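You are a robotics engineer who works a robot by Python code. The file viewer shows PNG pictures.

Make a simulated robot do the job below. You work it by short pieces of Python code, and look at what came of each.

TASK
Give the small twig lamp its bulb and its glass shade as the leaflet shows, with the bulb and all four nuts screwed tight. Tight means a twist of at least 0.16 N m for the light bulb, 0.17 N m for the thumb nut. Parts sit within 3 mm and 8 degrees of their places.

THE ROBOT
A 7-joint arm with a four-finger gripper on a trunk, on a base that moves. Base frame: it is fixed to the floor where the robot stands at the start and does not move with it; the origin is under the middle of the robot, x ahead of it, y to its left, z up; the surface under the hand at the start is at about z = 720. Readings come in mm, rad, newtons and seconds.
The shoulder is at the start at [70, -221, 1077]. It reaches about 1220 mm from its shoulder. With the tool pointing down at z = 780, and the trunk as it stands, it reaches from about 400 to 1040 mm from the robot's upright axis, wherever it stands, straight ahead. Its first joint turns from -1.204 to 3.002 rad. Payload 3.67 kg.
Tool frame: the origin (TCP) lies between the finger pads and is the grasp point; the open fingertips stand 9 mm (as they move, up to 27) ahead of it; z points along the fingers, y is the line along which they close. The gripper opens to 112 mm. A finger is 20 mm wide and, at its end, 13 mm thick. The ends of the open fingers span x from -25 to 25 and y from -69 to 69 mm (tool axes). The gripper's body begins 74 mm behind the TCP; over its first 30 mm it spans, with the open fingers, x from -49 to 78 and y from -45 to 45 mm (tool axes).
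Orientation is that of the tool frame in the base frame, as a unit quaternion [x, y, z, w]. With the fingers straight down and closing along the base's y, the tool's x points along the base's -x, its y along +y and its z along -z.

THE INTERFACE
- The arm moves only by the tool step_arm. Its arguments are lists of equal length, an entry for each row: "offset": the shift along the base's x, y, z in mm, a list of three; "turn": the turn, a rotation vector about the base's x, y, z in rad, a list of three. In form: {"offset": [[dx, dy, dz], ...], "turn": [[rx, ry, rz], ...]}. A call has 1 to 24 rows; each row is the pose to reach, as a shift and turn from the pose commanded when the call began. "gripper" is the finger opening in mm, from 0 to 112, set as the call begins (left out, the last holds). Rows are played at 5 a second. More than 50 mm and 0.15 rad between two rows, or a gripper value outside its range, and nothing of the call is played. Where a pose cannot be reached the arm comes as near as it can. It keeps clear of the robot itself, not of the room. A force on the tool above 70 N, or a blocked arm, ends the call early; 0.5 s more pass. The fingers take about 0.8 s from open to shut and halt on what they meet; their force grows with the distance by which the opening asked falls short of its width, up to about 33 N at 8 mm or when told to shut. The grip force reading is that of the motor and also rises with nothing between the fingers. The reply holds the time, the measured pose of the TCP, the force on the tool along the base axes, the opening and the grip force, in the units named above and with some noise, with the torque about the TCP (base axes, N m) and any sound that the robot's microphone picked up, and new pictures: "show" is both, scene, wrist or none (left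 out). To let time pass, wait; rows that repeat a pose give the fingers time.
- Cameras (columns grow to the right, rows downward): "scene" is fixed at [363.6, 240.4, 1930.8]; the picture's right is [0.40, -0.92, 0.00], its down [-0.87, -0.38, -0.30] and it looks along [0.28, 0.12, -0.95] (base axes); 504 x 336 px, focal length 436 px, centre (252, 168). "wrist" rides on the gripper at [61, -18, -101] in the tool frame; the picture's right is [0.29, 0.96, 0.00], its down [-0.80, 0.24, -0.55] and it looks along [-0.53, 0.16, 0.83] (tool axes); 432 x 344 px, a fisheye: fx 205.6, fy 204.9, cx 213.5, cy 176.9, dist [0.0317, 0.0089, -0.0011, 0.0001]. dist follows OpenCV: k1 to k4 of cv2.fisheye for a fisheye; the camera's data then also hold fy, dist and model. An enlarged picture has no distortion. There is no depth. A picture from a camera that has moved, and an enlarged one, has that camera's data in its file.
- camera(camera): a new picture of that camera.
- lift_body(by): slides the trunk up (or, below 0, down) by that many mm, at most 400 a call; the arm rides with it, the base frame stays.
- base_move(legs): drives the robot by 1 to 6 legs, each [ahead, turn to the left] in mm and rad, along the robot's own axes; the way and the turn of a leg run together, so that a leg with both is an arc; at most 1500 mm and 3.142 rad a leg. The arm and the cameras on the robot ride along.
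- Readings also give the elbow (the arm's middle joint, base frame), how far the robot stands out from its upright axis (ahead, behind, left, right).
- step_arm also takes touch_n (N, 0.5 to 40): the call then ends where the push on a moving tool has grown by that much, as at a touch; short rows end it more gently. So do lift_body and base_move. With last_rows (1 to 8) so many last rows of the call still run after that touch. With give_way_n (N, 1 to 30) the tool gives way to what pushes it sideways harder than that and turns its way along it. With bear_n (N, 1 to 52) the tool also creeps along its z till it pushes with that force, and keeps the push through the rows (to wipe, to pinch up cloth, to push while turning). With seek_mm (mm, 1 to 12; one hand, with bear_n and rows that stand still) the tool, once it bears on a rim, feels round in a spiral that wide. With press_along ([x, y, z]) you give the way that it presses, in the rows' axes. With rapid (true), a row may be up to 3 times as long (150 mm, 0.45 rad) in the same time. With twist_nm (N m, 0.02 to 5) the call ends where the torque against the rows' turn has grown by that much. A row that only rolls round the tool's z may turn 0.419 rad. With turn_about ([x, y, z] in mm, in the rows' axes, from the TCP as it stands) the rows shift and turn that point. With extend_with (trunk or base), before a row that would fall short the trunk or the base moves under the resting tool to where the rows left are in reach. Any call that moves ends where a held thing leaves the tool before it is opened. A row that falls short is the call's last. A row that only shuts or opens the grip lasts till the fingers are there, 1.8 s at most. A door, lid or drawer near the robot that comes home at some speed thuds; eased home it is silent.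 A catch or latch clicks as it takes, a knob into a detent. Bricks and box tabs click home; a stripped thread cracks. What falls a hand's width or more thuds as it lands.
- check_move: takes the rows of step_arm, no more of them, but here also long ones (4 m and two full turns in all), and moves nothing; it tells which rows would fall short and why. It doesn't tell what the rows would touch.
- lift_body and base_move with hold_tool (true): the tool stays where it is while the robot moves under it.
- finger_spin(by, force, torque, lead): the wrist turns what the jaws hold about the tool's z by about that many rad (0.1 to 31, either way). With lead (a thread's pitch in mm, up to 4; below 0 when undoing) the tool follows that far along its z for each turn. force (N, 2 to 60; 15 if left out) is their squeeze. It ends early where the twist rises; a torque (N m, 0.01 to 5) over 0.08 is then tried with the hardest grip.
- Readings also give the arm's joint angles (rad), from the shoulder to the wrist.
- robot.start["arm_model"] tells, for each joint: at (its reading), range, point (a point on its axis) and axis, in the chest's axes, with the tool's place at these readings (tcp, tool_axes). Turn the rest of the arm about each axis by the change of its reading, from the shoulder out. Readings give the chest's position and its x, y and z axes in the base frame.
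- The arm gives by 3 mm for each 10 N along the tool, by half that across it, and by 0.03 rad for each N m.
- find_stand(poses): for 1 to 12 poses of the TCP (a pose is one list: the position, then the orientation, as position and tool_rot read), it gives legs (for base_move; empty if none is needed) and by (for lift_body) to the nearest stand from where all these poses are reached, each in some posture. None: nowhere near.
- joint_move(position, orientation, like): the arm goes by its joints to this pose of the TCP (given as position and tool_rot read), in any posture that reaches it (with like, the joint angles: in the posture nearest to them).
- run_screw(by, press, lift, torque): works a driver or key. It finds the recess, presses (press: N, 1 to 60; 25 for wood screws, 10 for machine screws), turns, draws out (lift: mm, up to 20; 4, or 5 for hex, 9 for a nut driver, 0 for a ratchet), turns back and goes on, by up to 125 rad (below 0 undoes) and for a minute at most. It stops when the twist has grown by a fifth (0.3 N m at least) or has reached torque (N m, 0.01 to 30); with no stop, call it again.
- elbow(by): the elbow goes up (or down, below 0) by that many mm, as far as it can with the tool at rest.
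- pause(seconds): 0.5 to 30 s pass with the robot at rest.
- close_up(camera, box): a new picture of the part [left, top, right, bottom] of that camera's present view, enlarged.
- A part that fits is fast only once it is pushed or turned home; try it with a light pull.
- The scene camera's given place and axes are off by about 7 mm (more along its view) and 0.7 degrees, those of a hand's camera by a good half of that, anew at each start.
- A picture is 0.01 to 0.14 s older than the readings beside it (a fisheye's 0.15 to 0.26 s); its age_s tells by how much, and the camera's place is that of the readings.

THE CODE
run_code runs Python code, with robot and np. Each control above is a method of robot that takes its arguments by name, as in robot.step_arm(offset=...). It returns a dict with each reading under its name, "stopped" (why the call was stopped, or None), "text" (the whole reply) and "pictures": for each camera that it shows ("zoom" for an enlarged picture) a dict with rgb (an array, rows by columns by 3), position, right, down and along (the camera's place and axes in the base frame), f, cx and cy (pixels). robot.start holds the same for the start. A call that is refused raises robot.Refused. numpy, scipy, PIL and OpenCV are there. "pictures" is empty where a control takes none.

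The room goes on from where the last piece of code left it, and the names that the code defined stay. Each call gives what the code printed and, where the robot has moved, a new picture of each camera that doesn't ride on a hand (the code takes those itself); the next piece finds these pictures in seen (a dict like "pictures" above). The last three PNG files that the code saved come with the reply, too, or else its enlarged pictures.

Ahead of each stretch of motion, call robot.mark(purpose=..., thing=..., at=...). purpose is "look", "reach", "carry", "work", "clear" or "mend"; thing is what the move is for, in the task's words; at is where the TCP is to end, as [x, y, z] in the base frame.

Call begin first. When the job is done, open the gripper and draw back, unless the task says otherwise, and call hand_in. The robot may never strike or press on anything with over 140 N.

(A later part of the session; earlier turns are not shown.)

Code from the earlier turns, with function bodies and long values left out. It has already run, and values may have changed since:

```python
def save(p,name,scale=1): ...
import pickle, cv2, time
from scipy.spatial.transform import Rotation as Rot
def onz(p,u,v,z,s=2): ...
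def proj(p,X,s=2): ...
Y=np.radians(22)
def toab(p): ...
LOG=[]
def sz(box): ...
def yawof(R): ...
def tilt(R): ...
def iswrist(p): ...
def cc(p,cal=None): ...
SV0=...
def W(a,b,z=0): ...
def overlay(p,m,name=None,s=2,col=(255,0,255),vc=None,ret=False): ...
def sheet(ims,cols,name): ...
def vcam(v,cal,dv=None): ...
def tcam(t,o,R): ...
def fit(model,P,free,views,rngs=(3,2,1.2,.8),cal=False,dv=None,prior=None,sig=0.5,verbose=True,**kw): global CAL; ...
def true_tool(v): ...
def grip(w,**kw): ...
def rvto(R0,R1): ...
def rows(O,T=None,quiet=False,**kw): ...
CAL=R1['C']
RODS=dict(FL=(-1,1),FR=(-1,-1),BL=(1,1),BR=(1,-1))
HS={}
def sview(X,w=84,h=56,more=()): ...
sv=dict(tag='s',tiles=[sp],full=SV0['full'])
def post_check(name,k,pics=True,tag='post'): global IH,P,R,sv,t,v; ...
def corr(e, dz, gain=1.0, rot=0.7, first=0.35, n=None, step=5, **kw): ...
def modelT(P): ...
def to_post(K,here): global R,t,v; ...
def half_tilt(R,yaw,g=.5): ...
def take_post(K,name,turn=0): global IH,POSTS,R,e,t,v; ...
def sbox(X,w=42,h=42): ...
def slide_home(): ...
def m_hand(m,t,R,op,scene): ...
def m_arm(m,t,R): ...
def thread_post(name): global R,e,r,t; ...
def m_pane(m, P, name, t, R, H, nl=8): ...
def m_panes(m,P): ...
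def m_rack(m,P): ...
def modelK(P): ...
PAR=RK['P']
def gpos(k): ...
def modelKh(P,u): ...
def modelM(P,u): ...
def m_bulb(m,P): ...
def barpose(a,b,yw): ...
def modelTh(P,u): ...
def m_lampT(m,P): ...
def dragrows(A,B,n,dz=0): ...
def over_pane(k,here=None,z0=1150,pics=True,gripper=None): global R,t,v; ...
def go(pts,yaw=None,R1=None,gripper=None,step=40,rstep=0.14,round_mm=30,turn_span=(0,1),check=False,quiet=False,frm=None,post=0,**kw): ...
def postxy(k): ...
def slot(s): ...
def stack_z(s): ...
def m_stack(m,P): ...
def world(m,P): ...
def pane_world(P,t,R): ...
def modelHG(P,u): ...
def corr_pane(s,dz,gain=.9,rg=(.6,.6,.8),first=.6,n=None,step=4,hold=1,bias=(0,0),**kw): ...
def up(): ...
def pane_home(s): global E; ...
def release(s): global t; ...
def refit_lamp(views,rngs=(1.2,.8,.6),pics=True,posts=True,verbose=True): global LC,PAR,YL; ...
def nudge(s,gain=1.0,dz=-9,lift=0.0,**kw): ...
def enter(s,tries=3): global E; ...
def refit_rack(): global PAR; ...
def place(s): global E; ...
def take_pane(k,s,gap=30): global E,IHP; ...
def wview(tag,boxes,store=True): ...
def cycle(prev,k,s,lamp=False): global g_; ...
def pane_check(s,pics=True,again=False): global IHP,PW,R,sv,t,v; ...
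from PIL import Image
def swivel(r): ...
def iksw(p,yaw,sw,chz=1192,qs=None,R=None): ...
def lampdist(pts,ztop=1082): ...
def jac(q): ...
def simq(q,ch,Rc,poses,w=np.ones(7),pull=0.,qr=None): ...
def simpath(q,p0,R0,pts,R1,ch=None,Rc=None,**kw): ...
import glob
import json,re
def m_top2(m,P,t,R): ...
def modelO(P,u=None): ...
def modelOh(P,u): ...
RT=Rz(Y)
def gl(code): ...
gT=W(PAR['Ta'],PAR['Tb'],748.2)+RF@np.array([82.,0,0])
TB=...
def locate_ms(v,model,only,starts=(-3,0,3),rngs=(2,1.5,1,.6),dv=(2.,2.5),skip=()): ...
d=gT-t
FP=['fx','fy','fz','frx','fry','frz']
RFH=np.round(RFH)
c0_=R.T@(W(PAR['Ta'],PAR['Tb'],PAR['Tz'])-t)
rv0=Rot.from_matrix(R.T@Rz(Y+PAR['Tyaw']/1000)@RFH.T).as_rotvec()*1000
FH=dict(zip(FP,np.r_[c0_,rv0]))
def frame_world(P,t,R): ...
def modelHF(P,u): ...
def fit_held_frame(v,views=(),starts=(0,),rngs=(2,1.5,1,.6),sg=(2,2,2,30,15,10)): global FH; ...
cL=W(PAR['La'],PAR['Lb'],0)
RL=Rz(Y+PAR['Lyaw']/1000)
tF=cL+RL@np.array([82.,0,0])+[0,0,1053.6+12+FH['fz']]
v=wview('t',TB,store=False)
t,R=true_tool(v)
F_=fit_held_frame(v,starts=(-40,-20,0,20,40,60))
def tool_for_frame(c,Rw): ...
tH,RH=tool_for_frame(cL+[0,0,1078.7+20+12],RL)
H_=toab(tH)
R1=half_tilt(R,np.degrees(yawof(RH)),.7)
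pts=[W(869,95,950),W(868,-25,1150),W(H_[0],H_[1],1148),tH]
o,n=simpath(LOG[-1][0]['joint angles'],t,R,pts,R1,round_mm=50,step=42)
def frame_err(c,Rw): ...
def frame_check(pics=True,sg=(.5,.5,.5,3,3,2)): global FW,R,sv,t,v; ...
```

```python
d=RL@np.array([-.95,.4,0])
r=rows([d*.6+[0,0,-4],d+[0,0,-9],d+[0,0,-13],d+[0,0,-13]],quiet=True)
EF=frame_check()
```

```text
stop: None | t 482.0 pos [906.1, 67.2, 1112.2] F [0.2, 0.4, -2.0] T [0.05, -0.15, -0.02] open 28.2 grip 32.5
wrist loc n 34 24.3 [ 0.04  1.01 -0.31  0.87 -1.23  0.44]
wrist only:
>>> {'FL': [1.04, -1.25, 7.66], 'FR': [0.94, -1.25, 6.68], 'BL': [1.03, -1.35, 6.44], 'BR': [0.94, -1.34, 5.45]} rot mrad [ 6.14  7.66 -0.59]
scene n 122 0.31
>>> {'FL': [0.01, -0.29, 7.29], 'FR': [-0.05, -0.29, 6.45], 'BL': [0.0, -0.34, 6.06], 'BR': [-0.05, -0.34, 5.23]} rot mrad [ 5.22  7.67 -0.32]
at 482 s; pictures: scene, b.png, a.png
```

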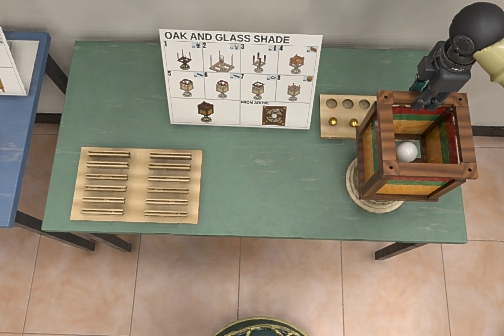

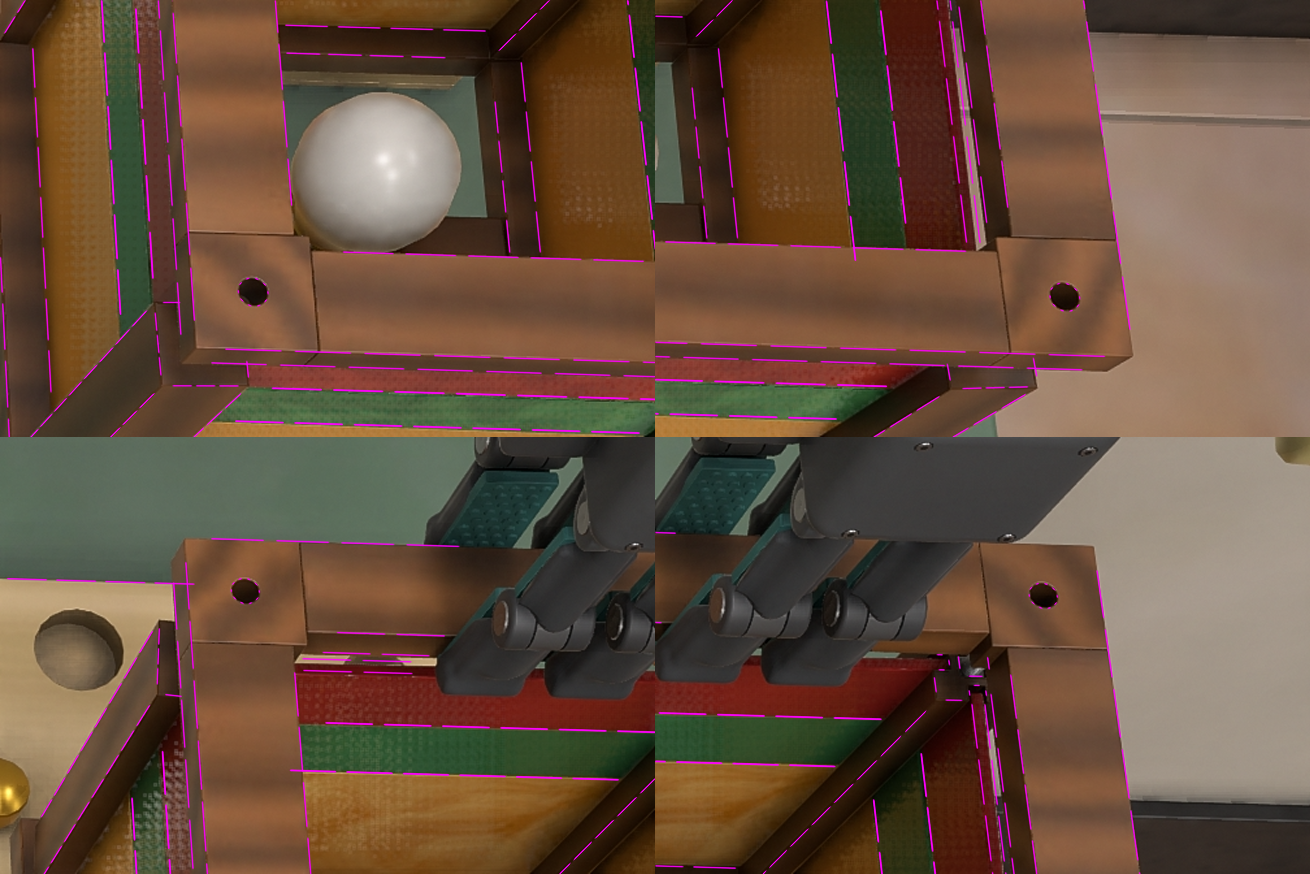

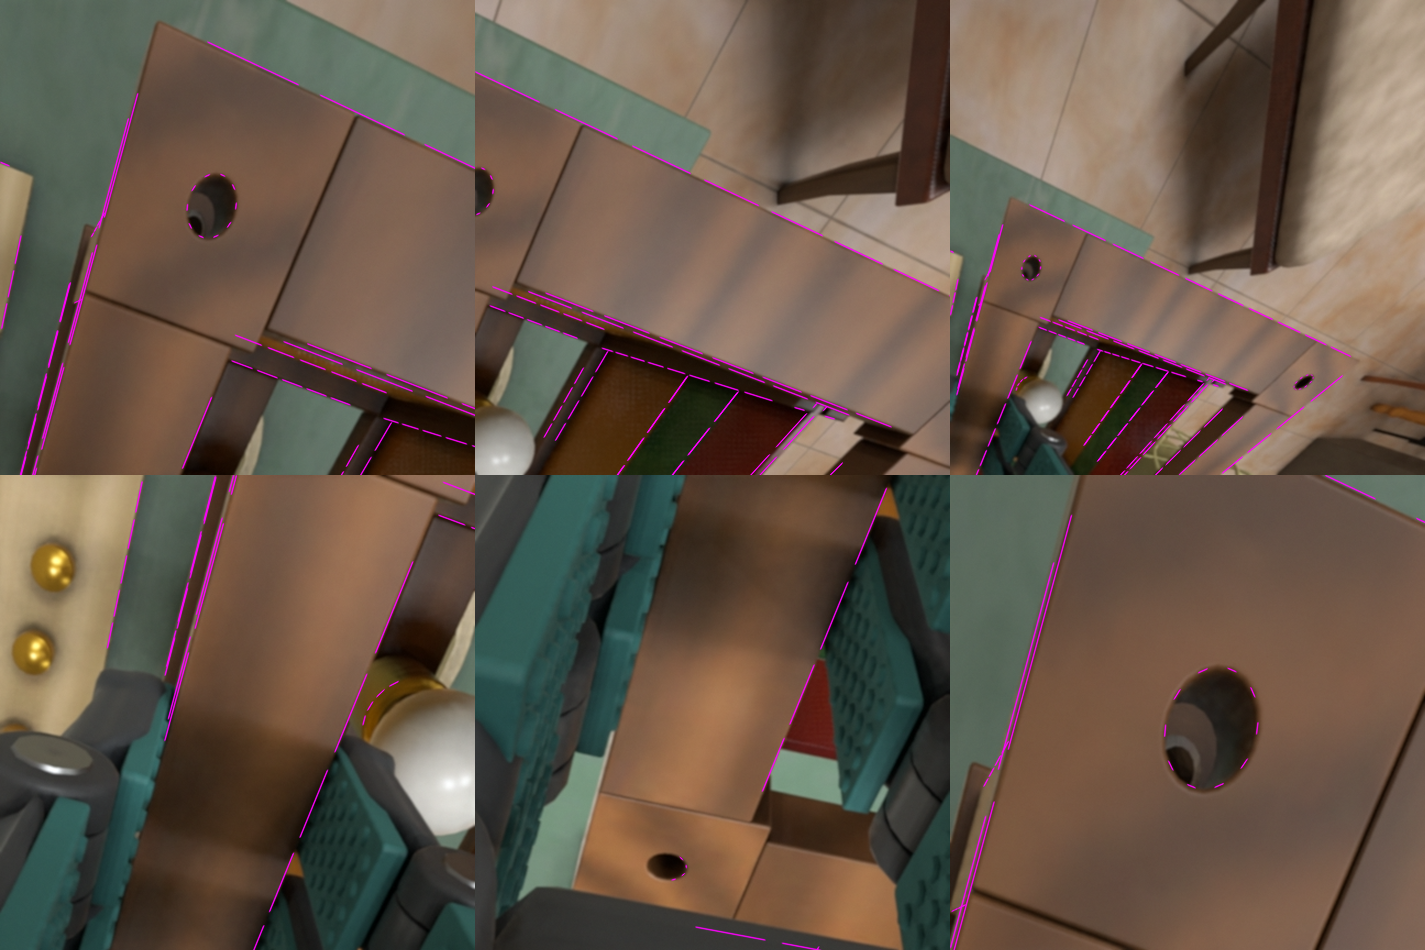

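```python
d=RL@np.array([-.3,.55,0])
r=rows([d*min(1,(i+1)/2)+[0,0,-1.8*(i+1)] for i in range(9)]+[d+[0,0,-16.2]],quiet=True,touch_n=3)
EF=frame_check()
```

```text
stop: stopped in row 9: the force on the tool changed by as much as was asked; the commanded pose now lies on the row's line, as far along as the tool got | t 484.3 pos [904.7, 68.9, 1099.6] F [-0.1, -0.2, -2.3] T [0.02, -0.11, -0.02] open 28.2 grip 32.7
["stopped in row 9: the force on the tool changed by as much as was asked; the commanded pose now lies on the row's line, as far along as the tool got"]
wrist loc n 33 27.1 [ 0.48 -1.39 -0.88  0.45 -2.51 -0.04]
wrist only:
>>> {'FL': [-0.78, 0.32, -5.31], 'FR': [-0.99, 0.32, -6.0], 'BL': [-0.78, 0.11, -6.32], 'BR': [-0.99, 0.11, -7.01]} rot mrad [ 4.3   6.31 -1.28]
scene n 118 0.26
>>> {'FL': [-1.2, 0.89, -5.48], 'FR': [-1.16, 0.9, -5.98], 'BL': [-1.21, 0.94, -6.44], 'BR': [-1.16, 0.94, -6.94]} rot mrad [3.11 6.01 0.29]
at 484 s; pictures: scene, b.png, a.png
```

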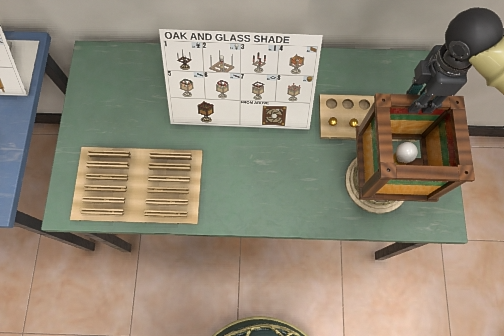

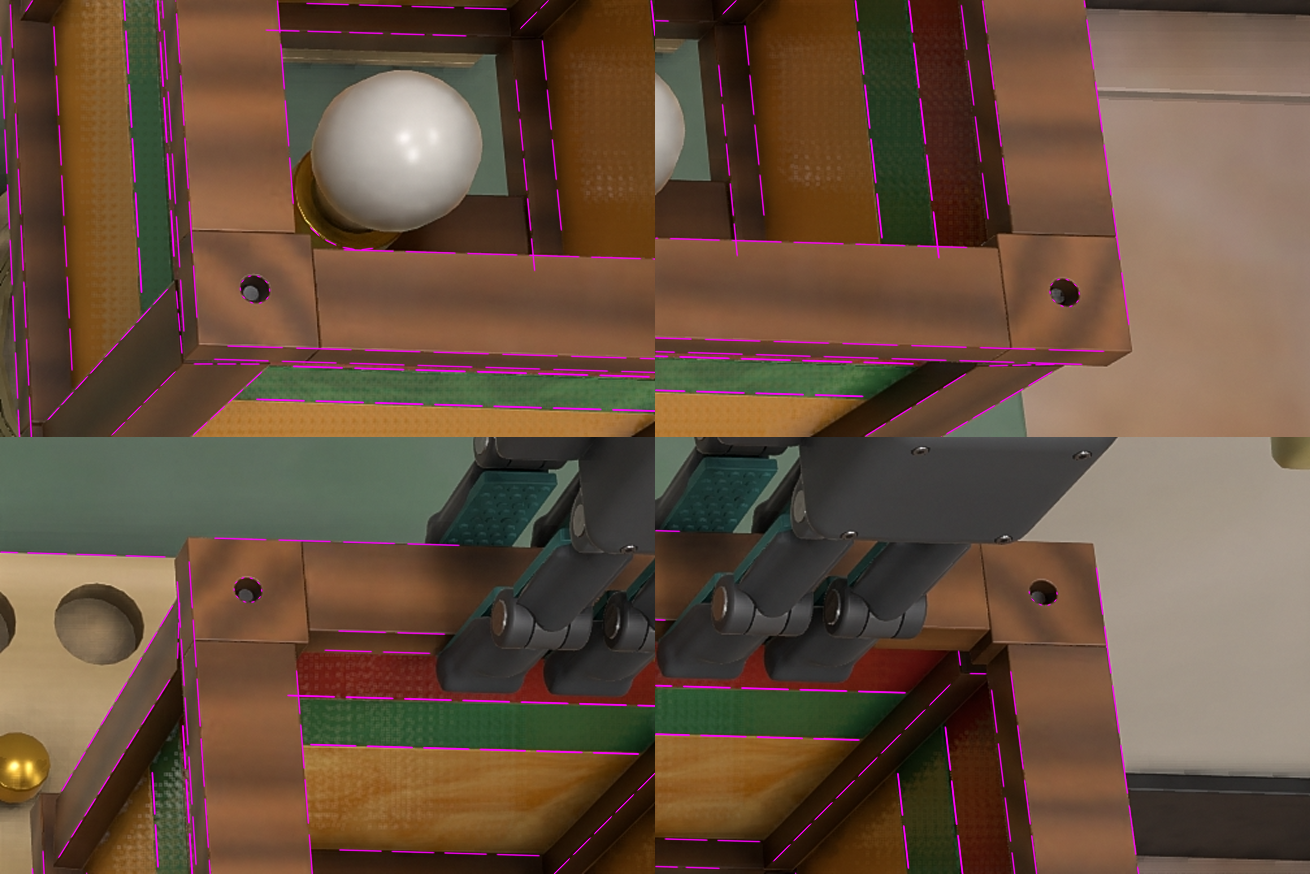

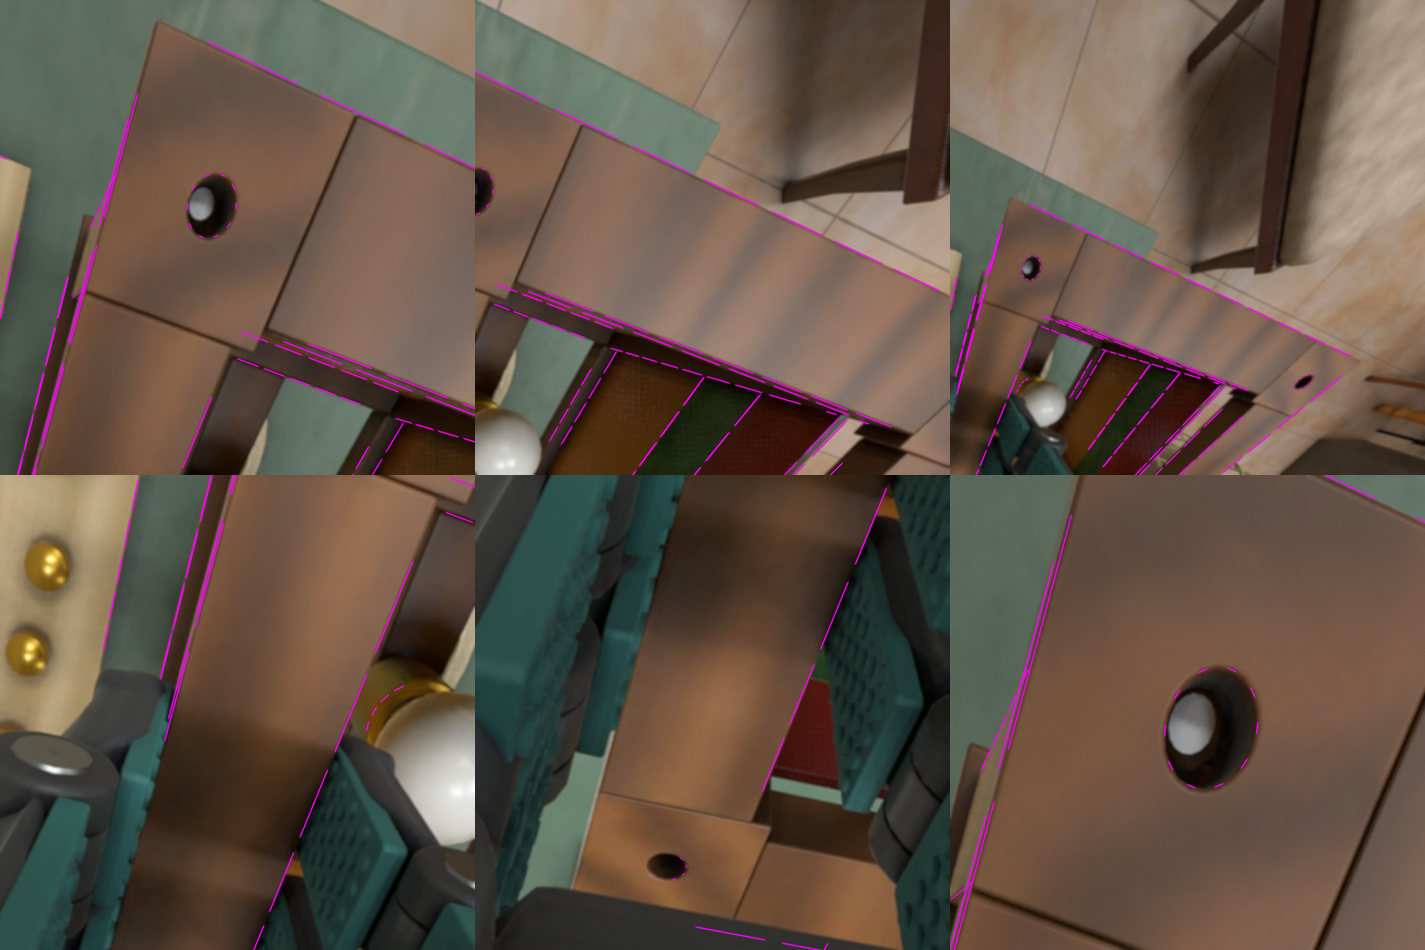

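```python
d=RL@np.array([.8,-.45,0]);rv=RL@np.array([-.002,-.004,0])
zs=np.r_[1.5,4,7,10,13,15,17,19,21,23]
r=rows([d*min(1,z/4)+[0,0,-z] for z in zs],[rv*min(1,z/10) for z in zs],quiet=True,touch_n=5,give_way_n=2)
EF=frame_check()
```

```text
stop: stopped in row 9: the force on the tool changed by as much as was asked; the commanded pose now lies on the row's line, as far along as the tool got | t 486.6 pos [906.0, 70.4, 1083.1] F [1.6, -1.7, -0.7] T [0.01, -0.15, 0.01] open 28.2 grip 33.1
["stopped in row 9: the force on the tool changed by as much as was asked; the commanded pose now lies on the row's line, as far along as the tool got"]
wrist loc n 46 35.8 [-0.14  0.68 -0.06 -2.87 -2.61  2.1 ]
wrist only:
>>> {'FL': [0.54, 0.52, -22.63], 'FR': [0.77, 0.52, -22.83], 'BL': [0.54, 0.75, -23.1], 'BR': [0.77, 0.75, -23.3]} rot mrad [1.25 2.93 1.44]
scene n 100 0.25
>>> {'FL': [0.55, 0.76, -22.65], 'FR': [0.64, 0.76, -22.76], 'BL': [0.55, 0.85, -23.05], 'BR': [0.64, 0.85, -23.16]} rot mrad [0.68 2.49 0.57]
at 487 s; pictures: scene, b.png, a.png
```

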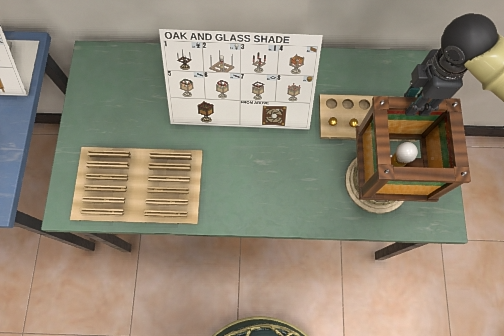

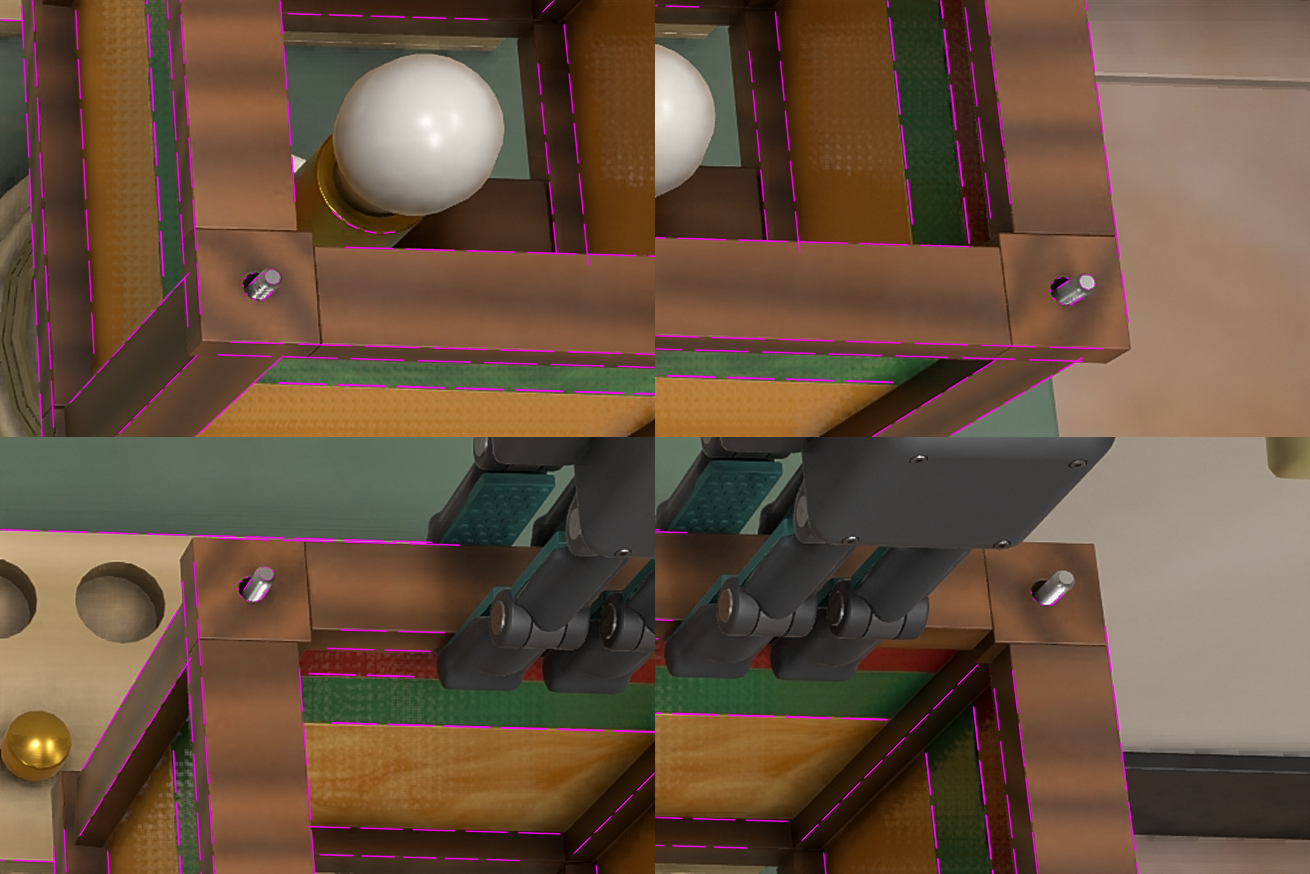

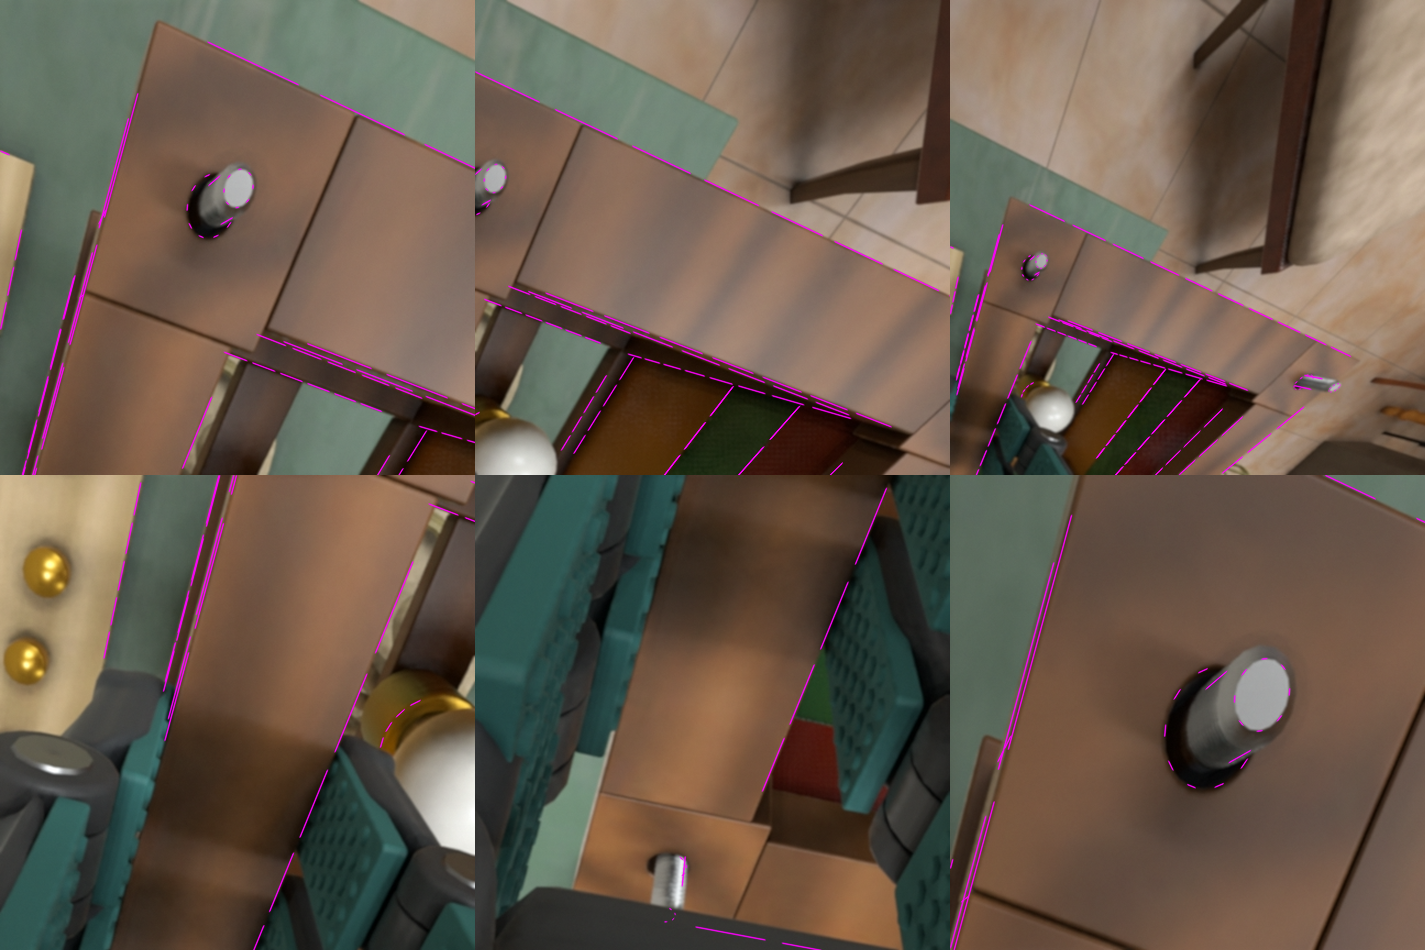

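```python
d=RL@np.array([-.35,-.55,0])
r=rows([d+[0,0,-z] for z in(0.3,1.2,2.1,3,3.9,3.9,3.9)],quiet=True,touch_n=6)
EF=frame_check()
```

```text
stop: stopped in row 5: the force on the tool changed by as much as was asked; the commanded pose now lies on the row's line, as far along as the tool got | t 488.0 pos [906.0, 70.4, 1083.1] F [-0.5, -0.4, -0.5] T [0.03, -0.13, -0.01] open 28.2 grip 33.0
["stopped in row 5: the force on the tool changed by as much as was asked; the commanded pose now lies on the row's line, as far along as the tool got"]
wrist loc n 43 33.9 [ 0.05  0.78 -0.05 -3.1  -2.53  1.35]
wrist only:
>>> {'FL': [0.72, 0.6, -22.62], 'FR': [0.82, 0.6, -22.79], 'BL': [0.71, 0.71, -23.11], 'BR': [0.82, 0.71, -23.28]} rot mrad [1.07 3.08 0.65]
scene n 100 0.27
>>> {'FL': [0.53, 0.81, -22.66], 'FR': [0.58, 0.81, -22.76], 'BL': [0.53, 0.86, -23.03], 'BR': [0.58, 0.86, -23.13]} rot mrad [0.62 2.29 0.31]
at 488 s; pictures: scene, b.png, a.png
```

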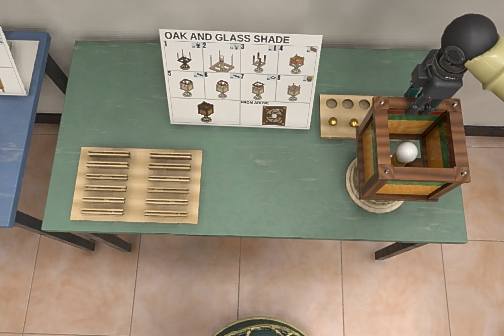

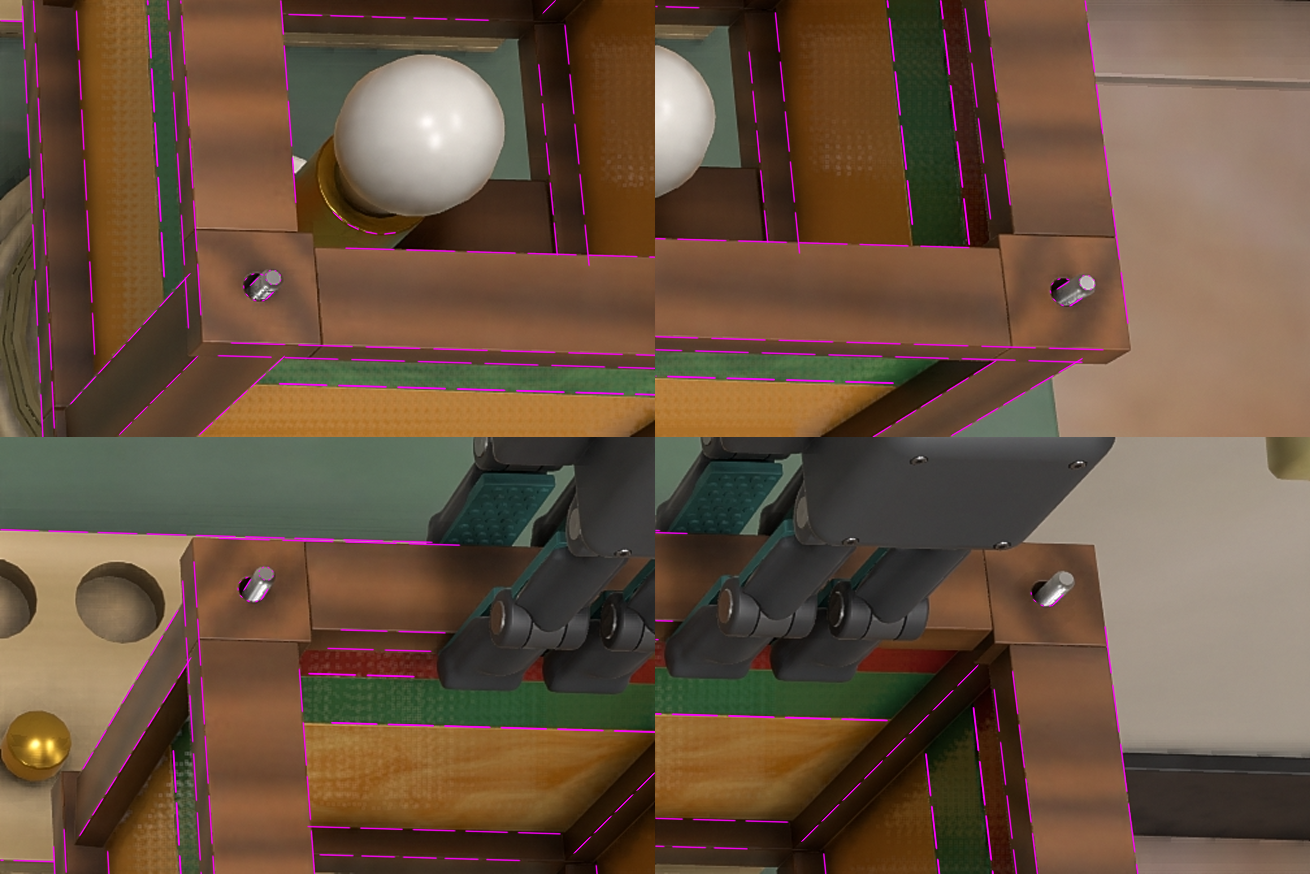

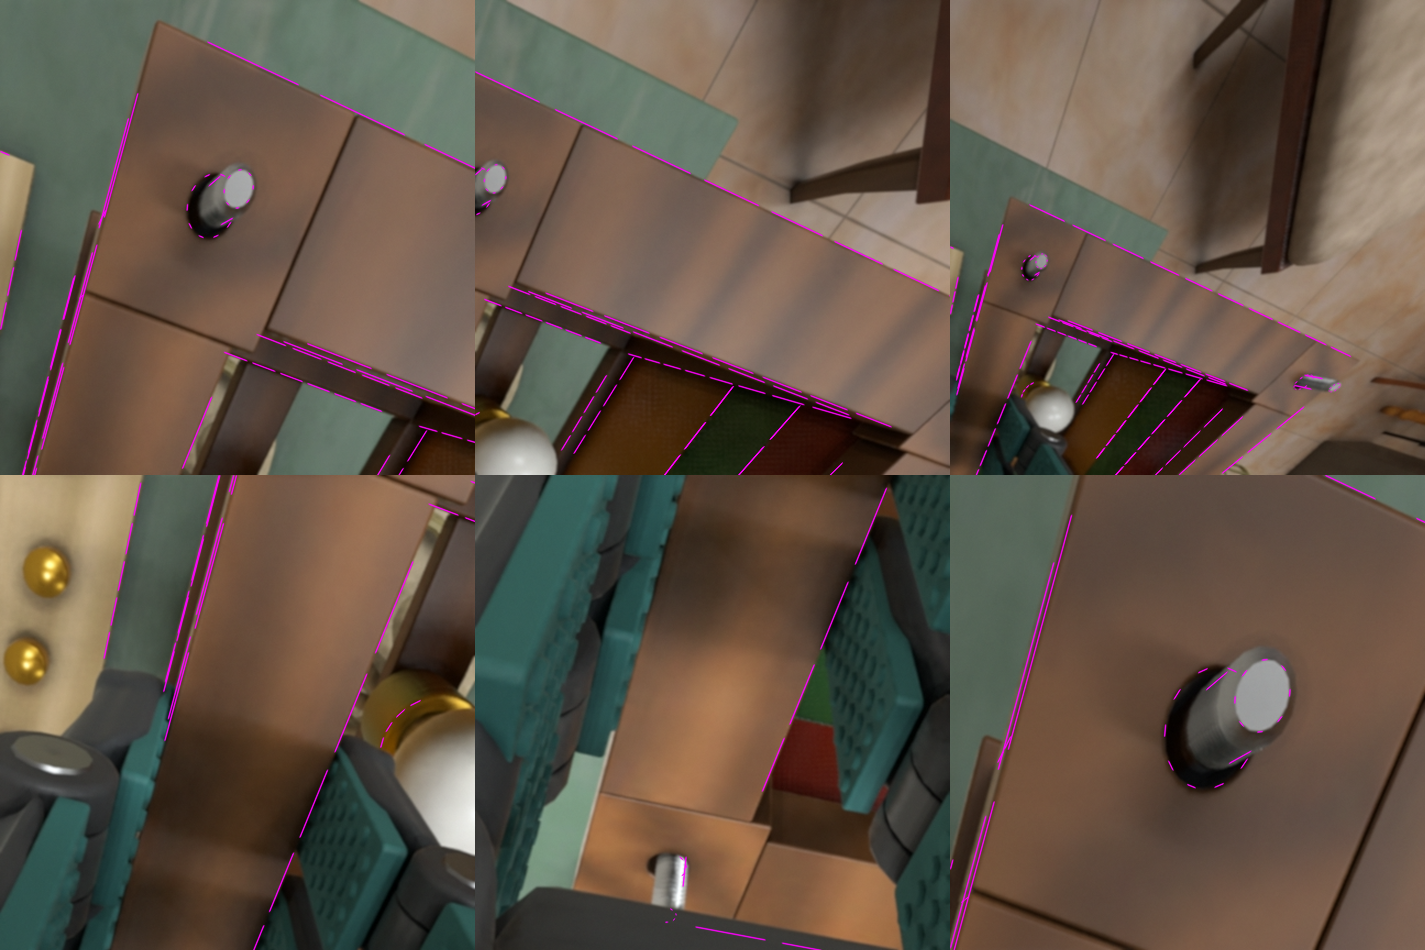

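```python
Q=dict(PAR);Q.update(FH)
for th in(11,13,15):
    Q['Tth']=th
    F1=fit(modelHF,Q,FP+['Tth'],[v,sv],rngs=(1.5,1,.6),only=['top','hole'],prior={k:(Q[k],x) for k,x in zip(FP,(1,1,1,3,3,3))})
c,Rw=FW[0]
ims=[]
for k in('FL','FR','BL'):
    i,j=RODS[k];p=sz(sbox(cL+RL@np.array([i*88,j*88,1054.]),24,18));ims.append(p['rgb']);ims.append(overlay(p,modelHF(Q|{'Tth':12},sv),s=1,ret=True))
sheet(ims,2,'a.png')
```

```text
n [64, 107] med [0.44, 0.21]
fx=-1.46(0.04), fy=81.81(0.04), fz=15.95(0.09), frx=-1.48(0.99), fry=-2.55(1.01), frz=3.39(0.46), Tth=13.93(0.15)
n [63, 106] med [0.44, 0.2]
fx=-1.46(0.04), fy=81.80(0.05), fz=15.97(0.09), frx=-1.69(1.06), fry=-2.43(1.03), frz=3.50(0.49), Tth=13.92(0.15)
n [63, 106] med [0.44, 0.2]
fx=-1.46(0.04), fy=81.80(0.05), fz=15.97(0.09), frx=-1.69(1.06), fry=-2.42(1.03), frz=3.50(0.49), Tth=13.92(0.15)
at 488 s; pictures: a.png
```

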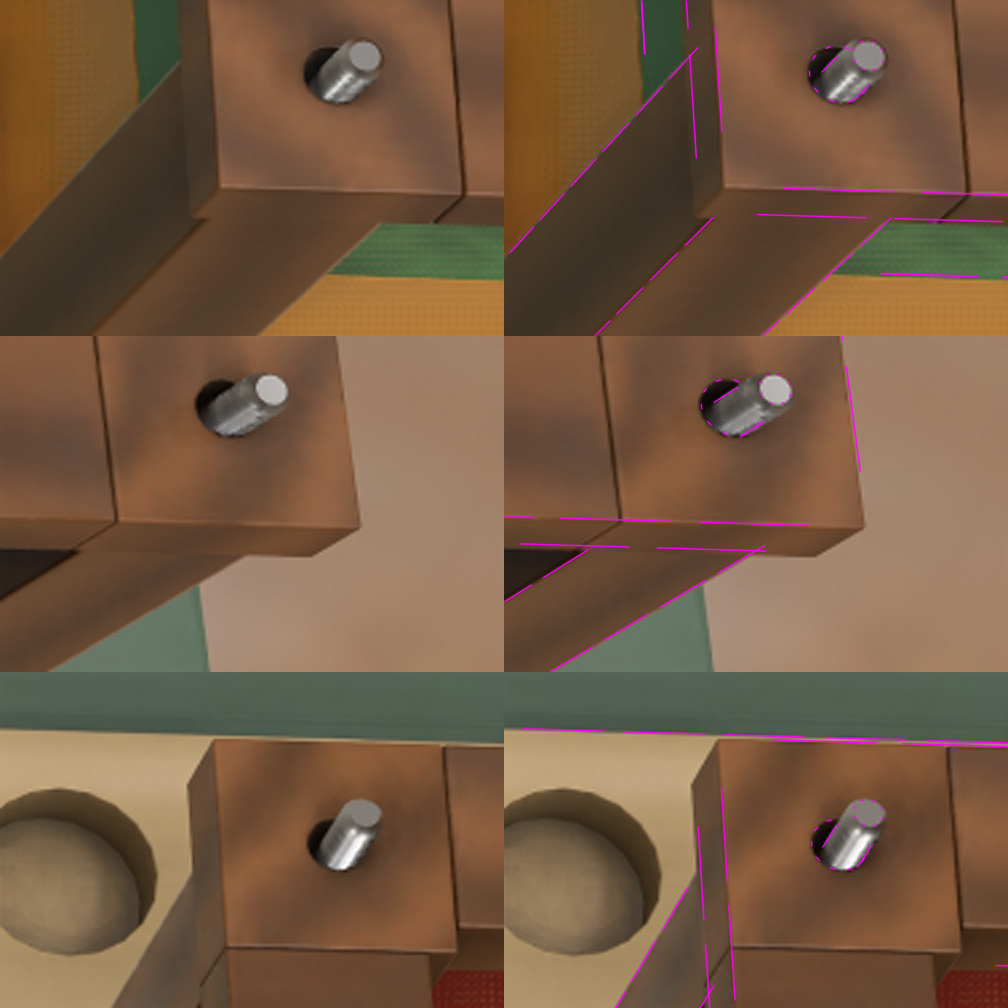

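```python
PAR['Tth']=14.
c_=cc(SV0['full'])
for uv in[(467,241),(444,51),(40,231),(76,41)]: print('table',uv,toab(onz(c_,*uv,719.5,1)).round())
for uv in[(377,258),(503,335),(503,140),(252,317),(0,335),(130,250)]: print('floor',uv,toab(onz(c_,*uv,0,1)).round())
pw=robot.camera(camera='wrist')['pictures']['wrist']
def topview(p,z=0,a0=-700,a1=1400,b0=-1900,b1=500,res=2.5):
    A,B=np.meshgrid(np.arange(a1,a0,-res),np.arange(b1,b0,-res),indexing='ij');X=np.stack([A,B,0*A+z],-1)@RT.T
    q=cc(p);uv=proj(q,X,1).astype(np.float32);im=cv2.remap(p['rgb'].astype(np.uint8),uv[...,0]-.5,uv[...,1]-.5,cv2.INTER_LINEAR)
    im[((X-q['position'])@q['along'])<-100 if p.get('model')=='fisheye' else ((X-q['position'])@q['along'])<0]=0
    for a in range(-500,1500,500): cv2.line(im,(0,int((a1-a)/res)),(im.shape[1],int((a1-a)/res)),(0,255,255),1);cv2.putText(im,str(a),(2,int((a1-a)/res)-3),0,.5,(0,255,255))
    for b in range(-1500,1000,500): cv2.line(im,(int((b1-b)/res),0),(int((b1-b)/res),im.shape[0]),(0,255,255),1);cv2.putText(im,str(b),(int((b1-b)/res)+2,14),0,.5,(0,255,255))
    return im
save(pw,'a.png',2);Image.fromarray(topview(pw)).save('b.png');print(toab(np.array(pw['position'])))
print(open(sorted(glob.glob('pics/*_wrist.json'))[5]).read())
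```

```text
table (467, 241) [ 620. -515.  720.]
table (444, 51) [1232. -520.  720.]
table (40, 231) [620. 680. 720.]
table (76, 41) [1238.  670.  720.]
floor (377, 258) [ 651. -465.    0.]
floor (503, 335) [ 347. -970.    0.]
floor (503, 140) [ 1223. -1105.     0.]
floor (252, 317) [394.  78.   0.]
floor (0, 335) [ 299. 1121.    0.]
floor (130, 250) [661. 621.   0.]
[ 884.78 -335.15 1183.9 ]
{"position": [570.7, 48.4, 1273.4], "right": [-0.288, 0.9576, 0.0007], "down": [0.7981, 0.2397, 0.5529], "along": [0.5292, 0.1598, -0.8333], "f": 205.6, "cx": 213.5, "cy": 176.9, "fy": 204.9, "dist": [0.0317, 0.0089, -0.0011, 0.0001], "model": "fisheye", "age_s": 0.171}
at 488 s; pictures: a.png, b.png
```

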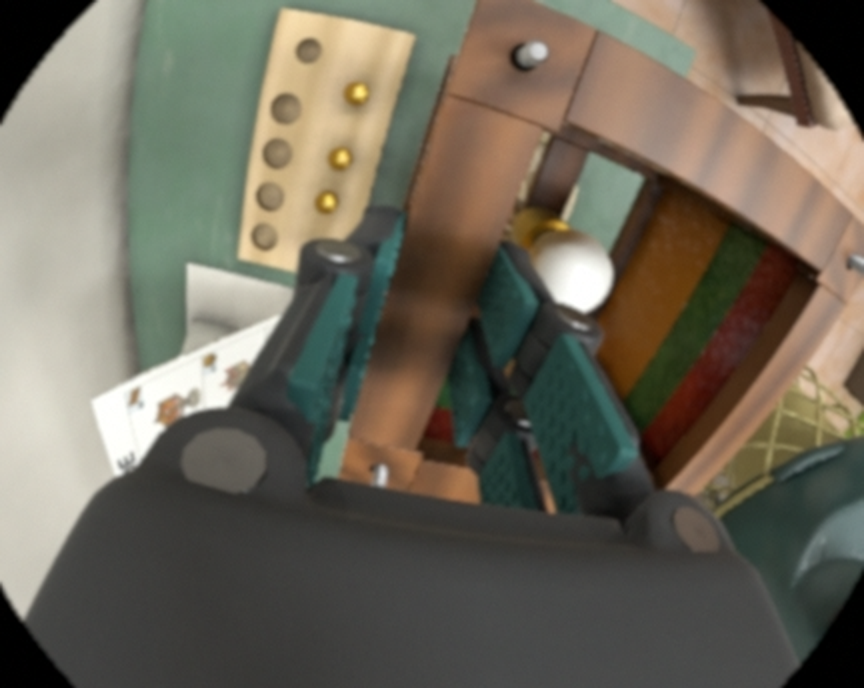

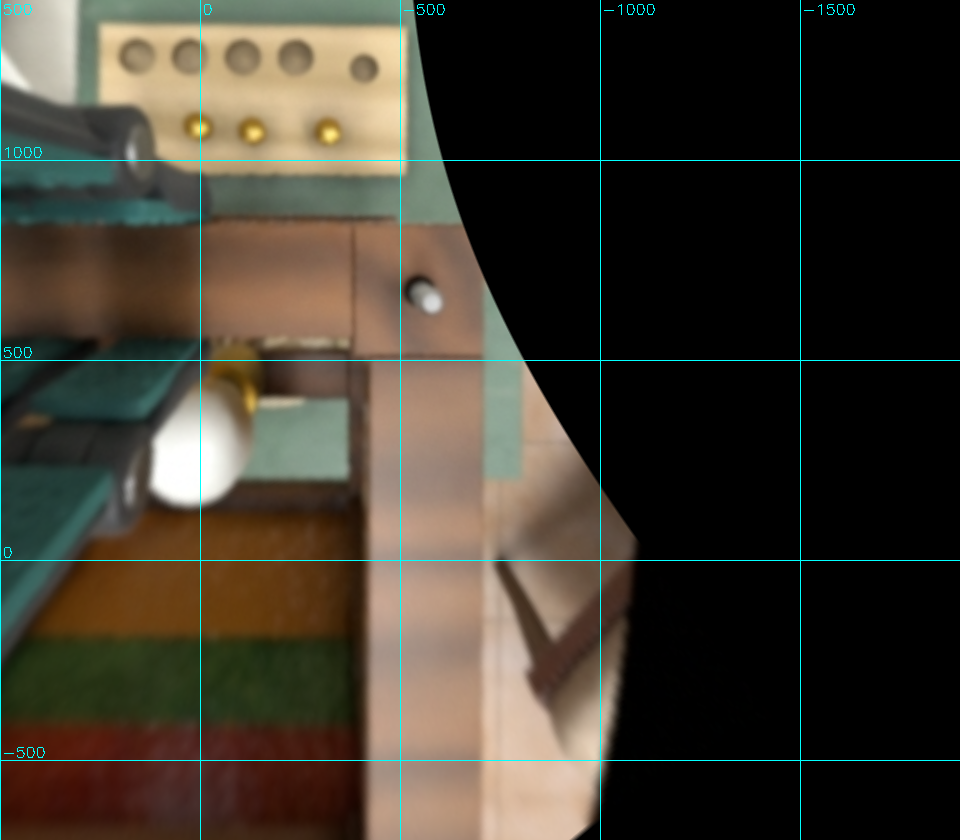

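```python
WF=sorted(glob.glob('pics/*_wrist.json'),key=lambda s:int(re.findall(r'(\d+)_',s)[0]))
def loadp(f):
    p=json.load(open(f));p['rgb']=np.array(Image.open(f.replace('.json','.png')).convert('RGB'))
    for k in('position','right','down','along'): p[k]=np.array(p[k])
    return p
WP=[(f,json.load(open(f))) for f in WF]
def nearest(a,b,z):
    return loadp(min(WP,key=lambda x:np.linalg.norm(toab(np.array(x[1]['position']))-[a,b,z]))[0])
ps=[nearest(733,-370,1270),nearest(720,-334,1260),nearest(720,-418,1340),nearest(878,-415,1340)]
for p in ps: print(toab(p['position']).round())
sheet([topview(p,res=3.5,a0=-900,b0=-2000,b1=600) for p in ps],2,'a.png');sheet([p['rgb'] for p in ps],2,'b.png')
```

```text
[ 735. -365. 1273.]
[ 724. -320. 1258.]
[ 719. -417. 1335.]
[ 878. -415. 1342.]
at 488 s; pictures: a.png, b.png
```

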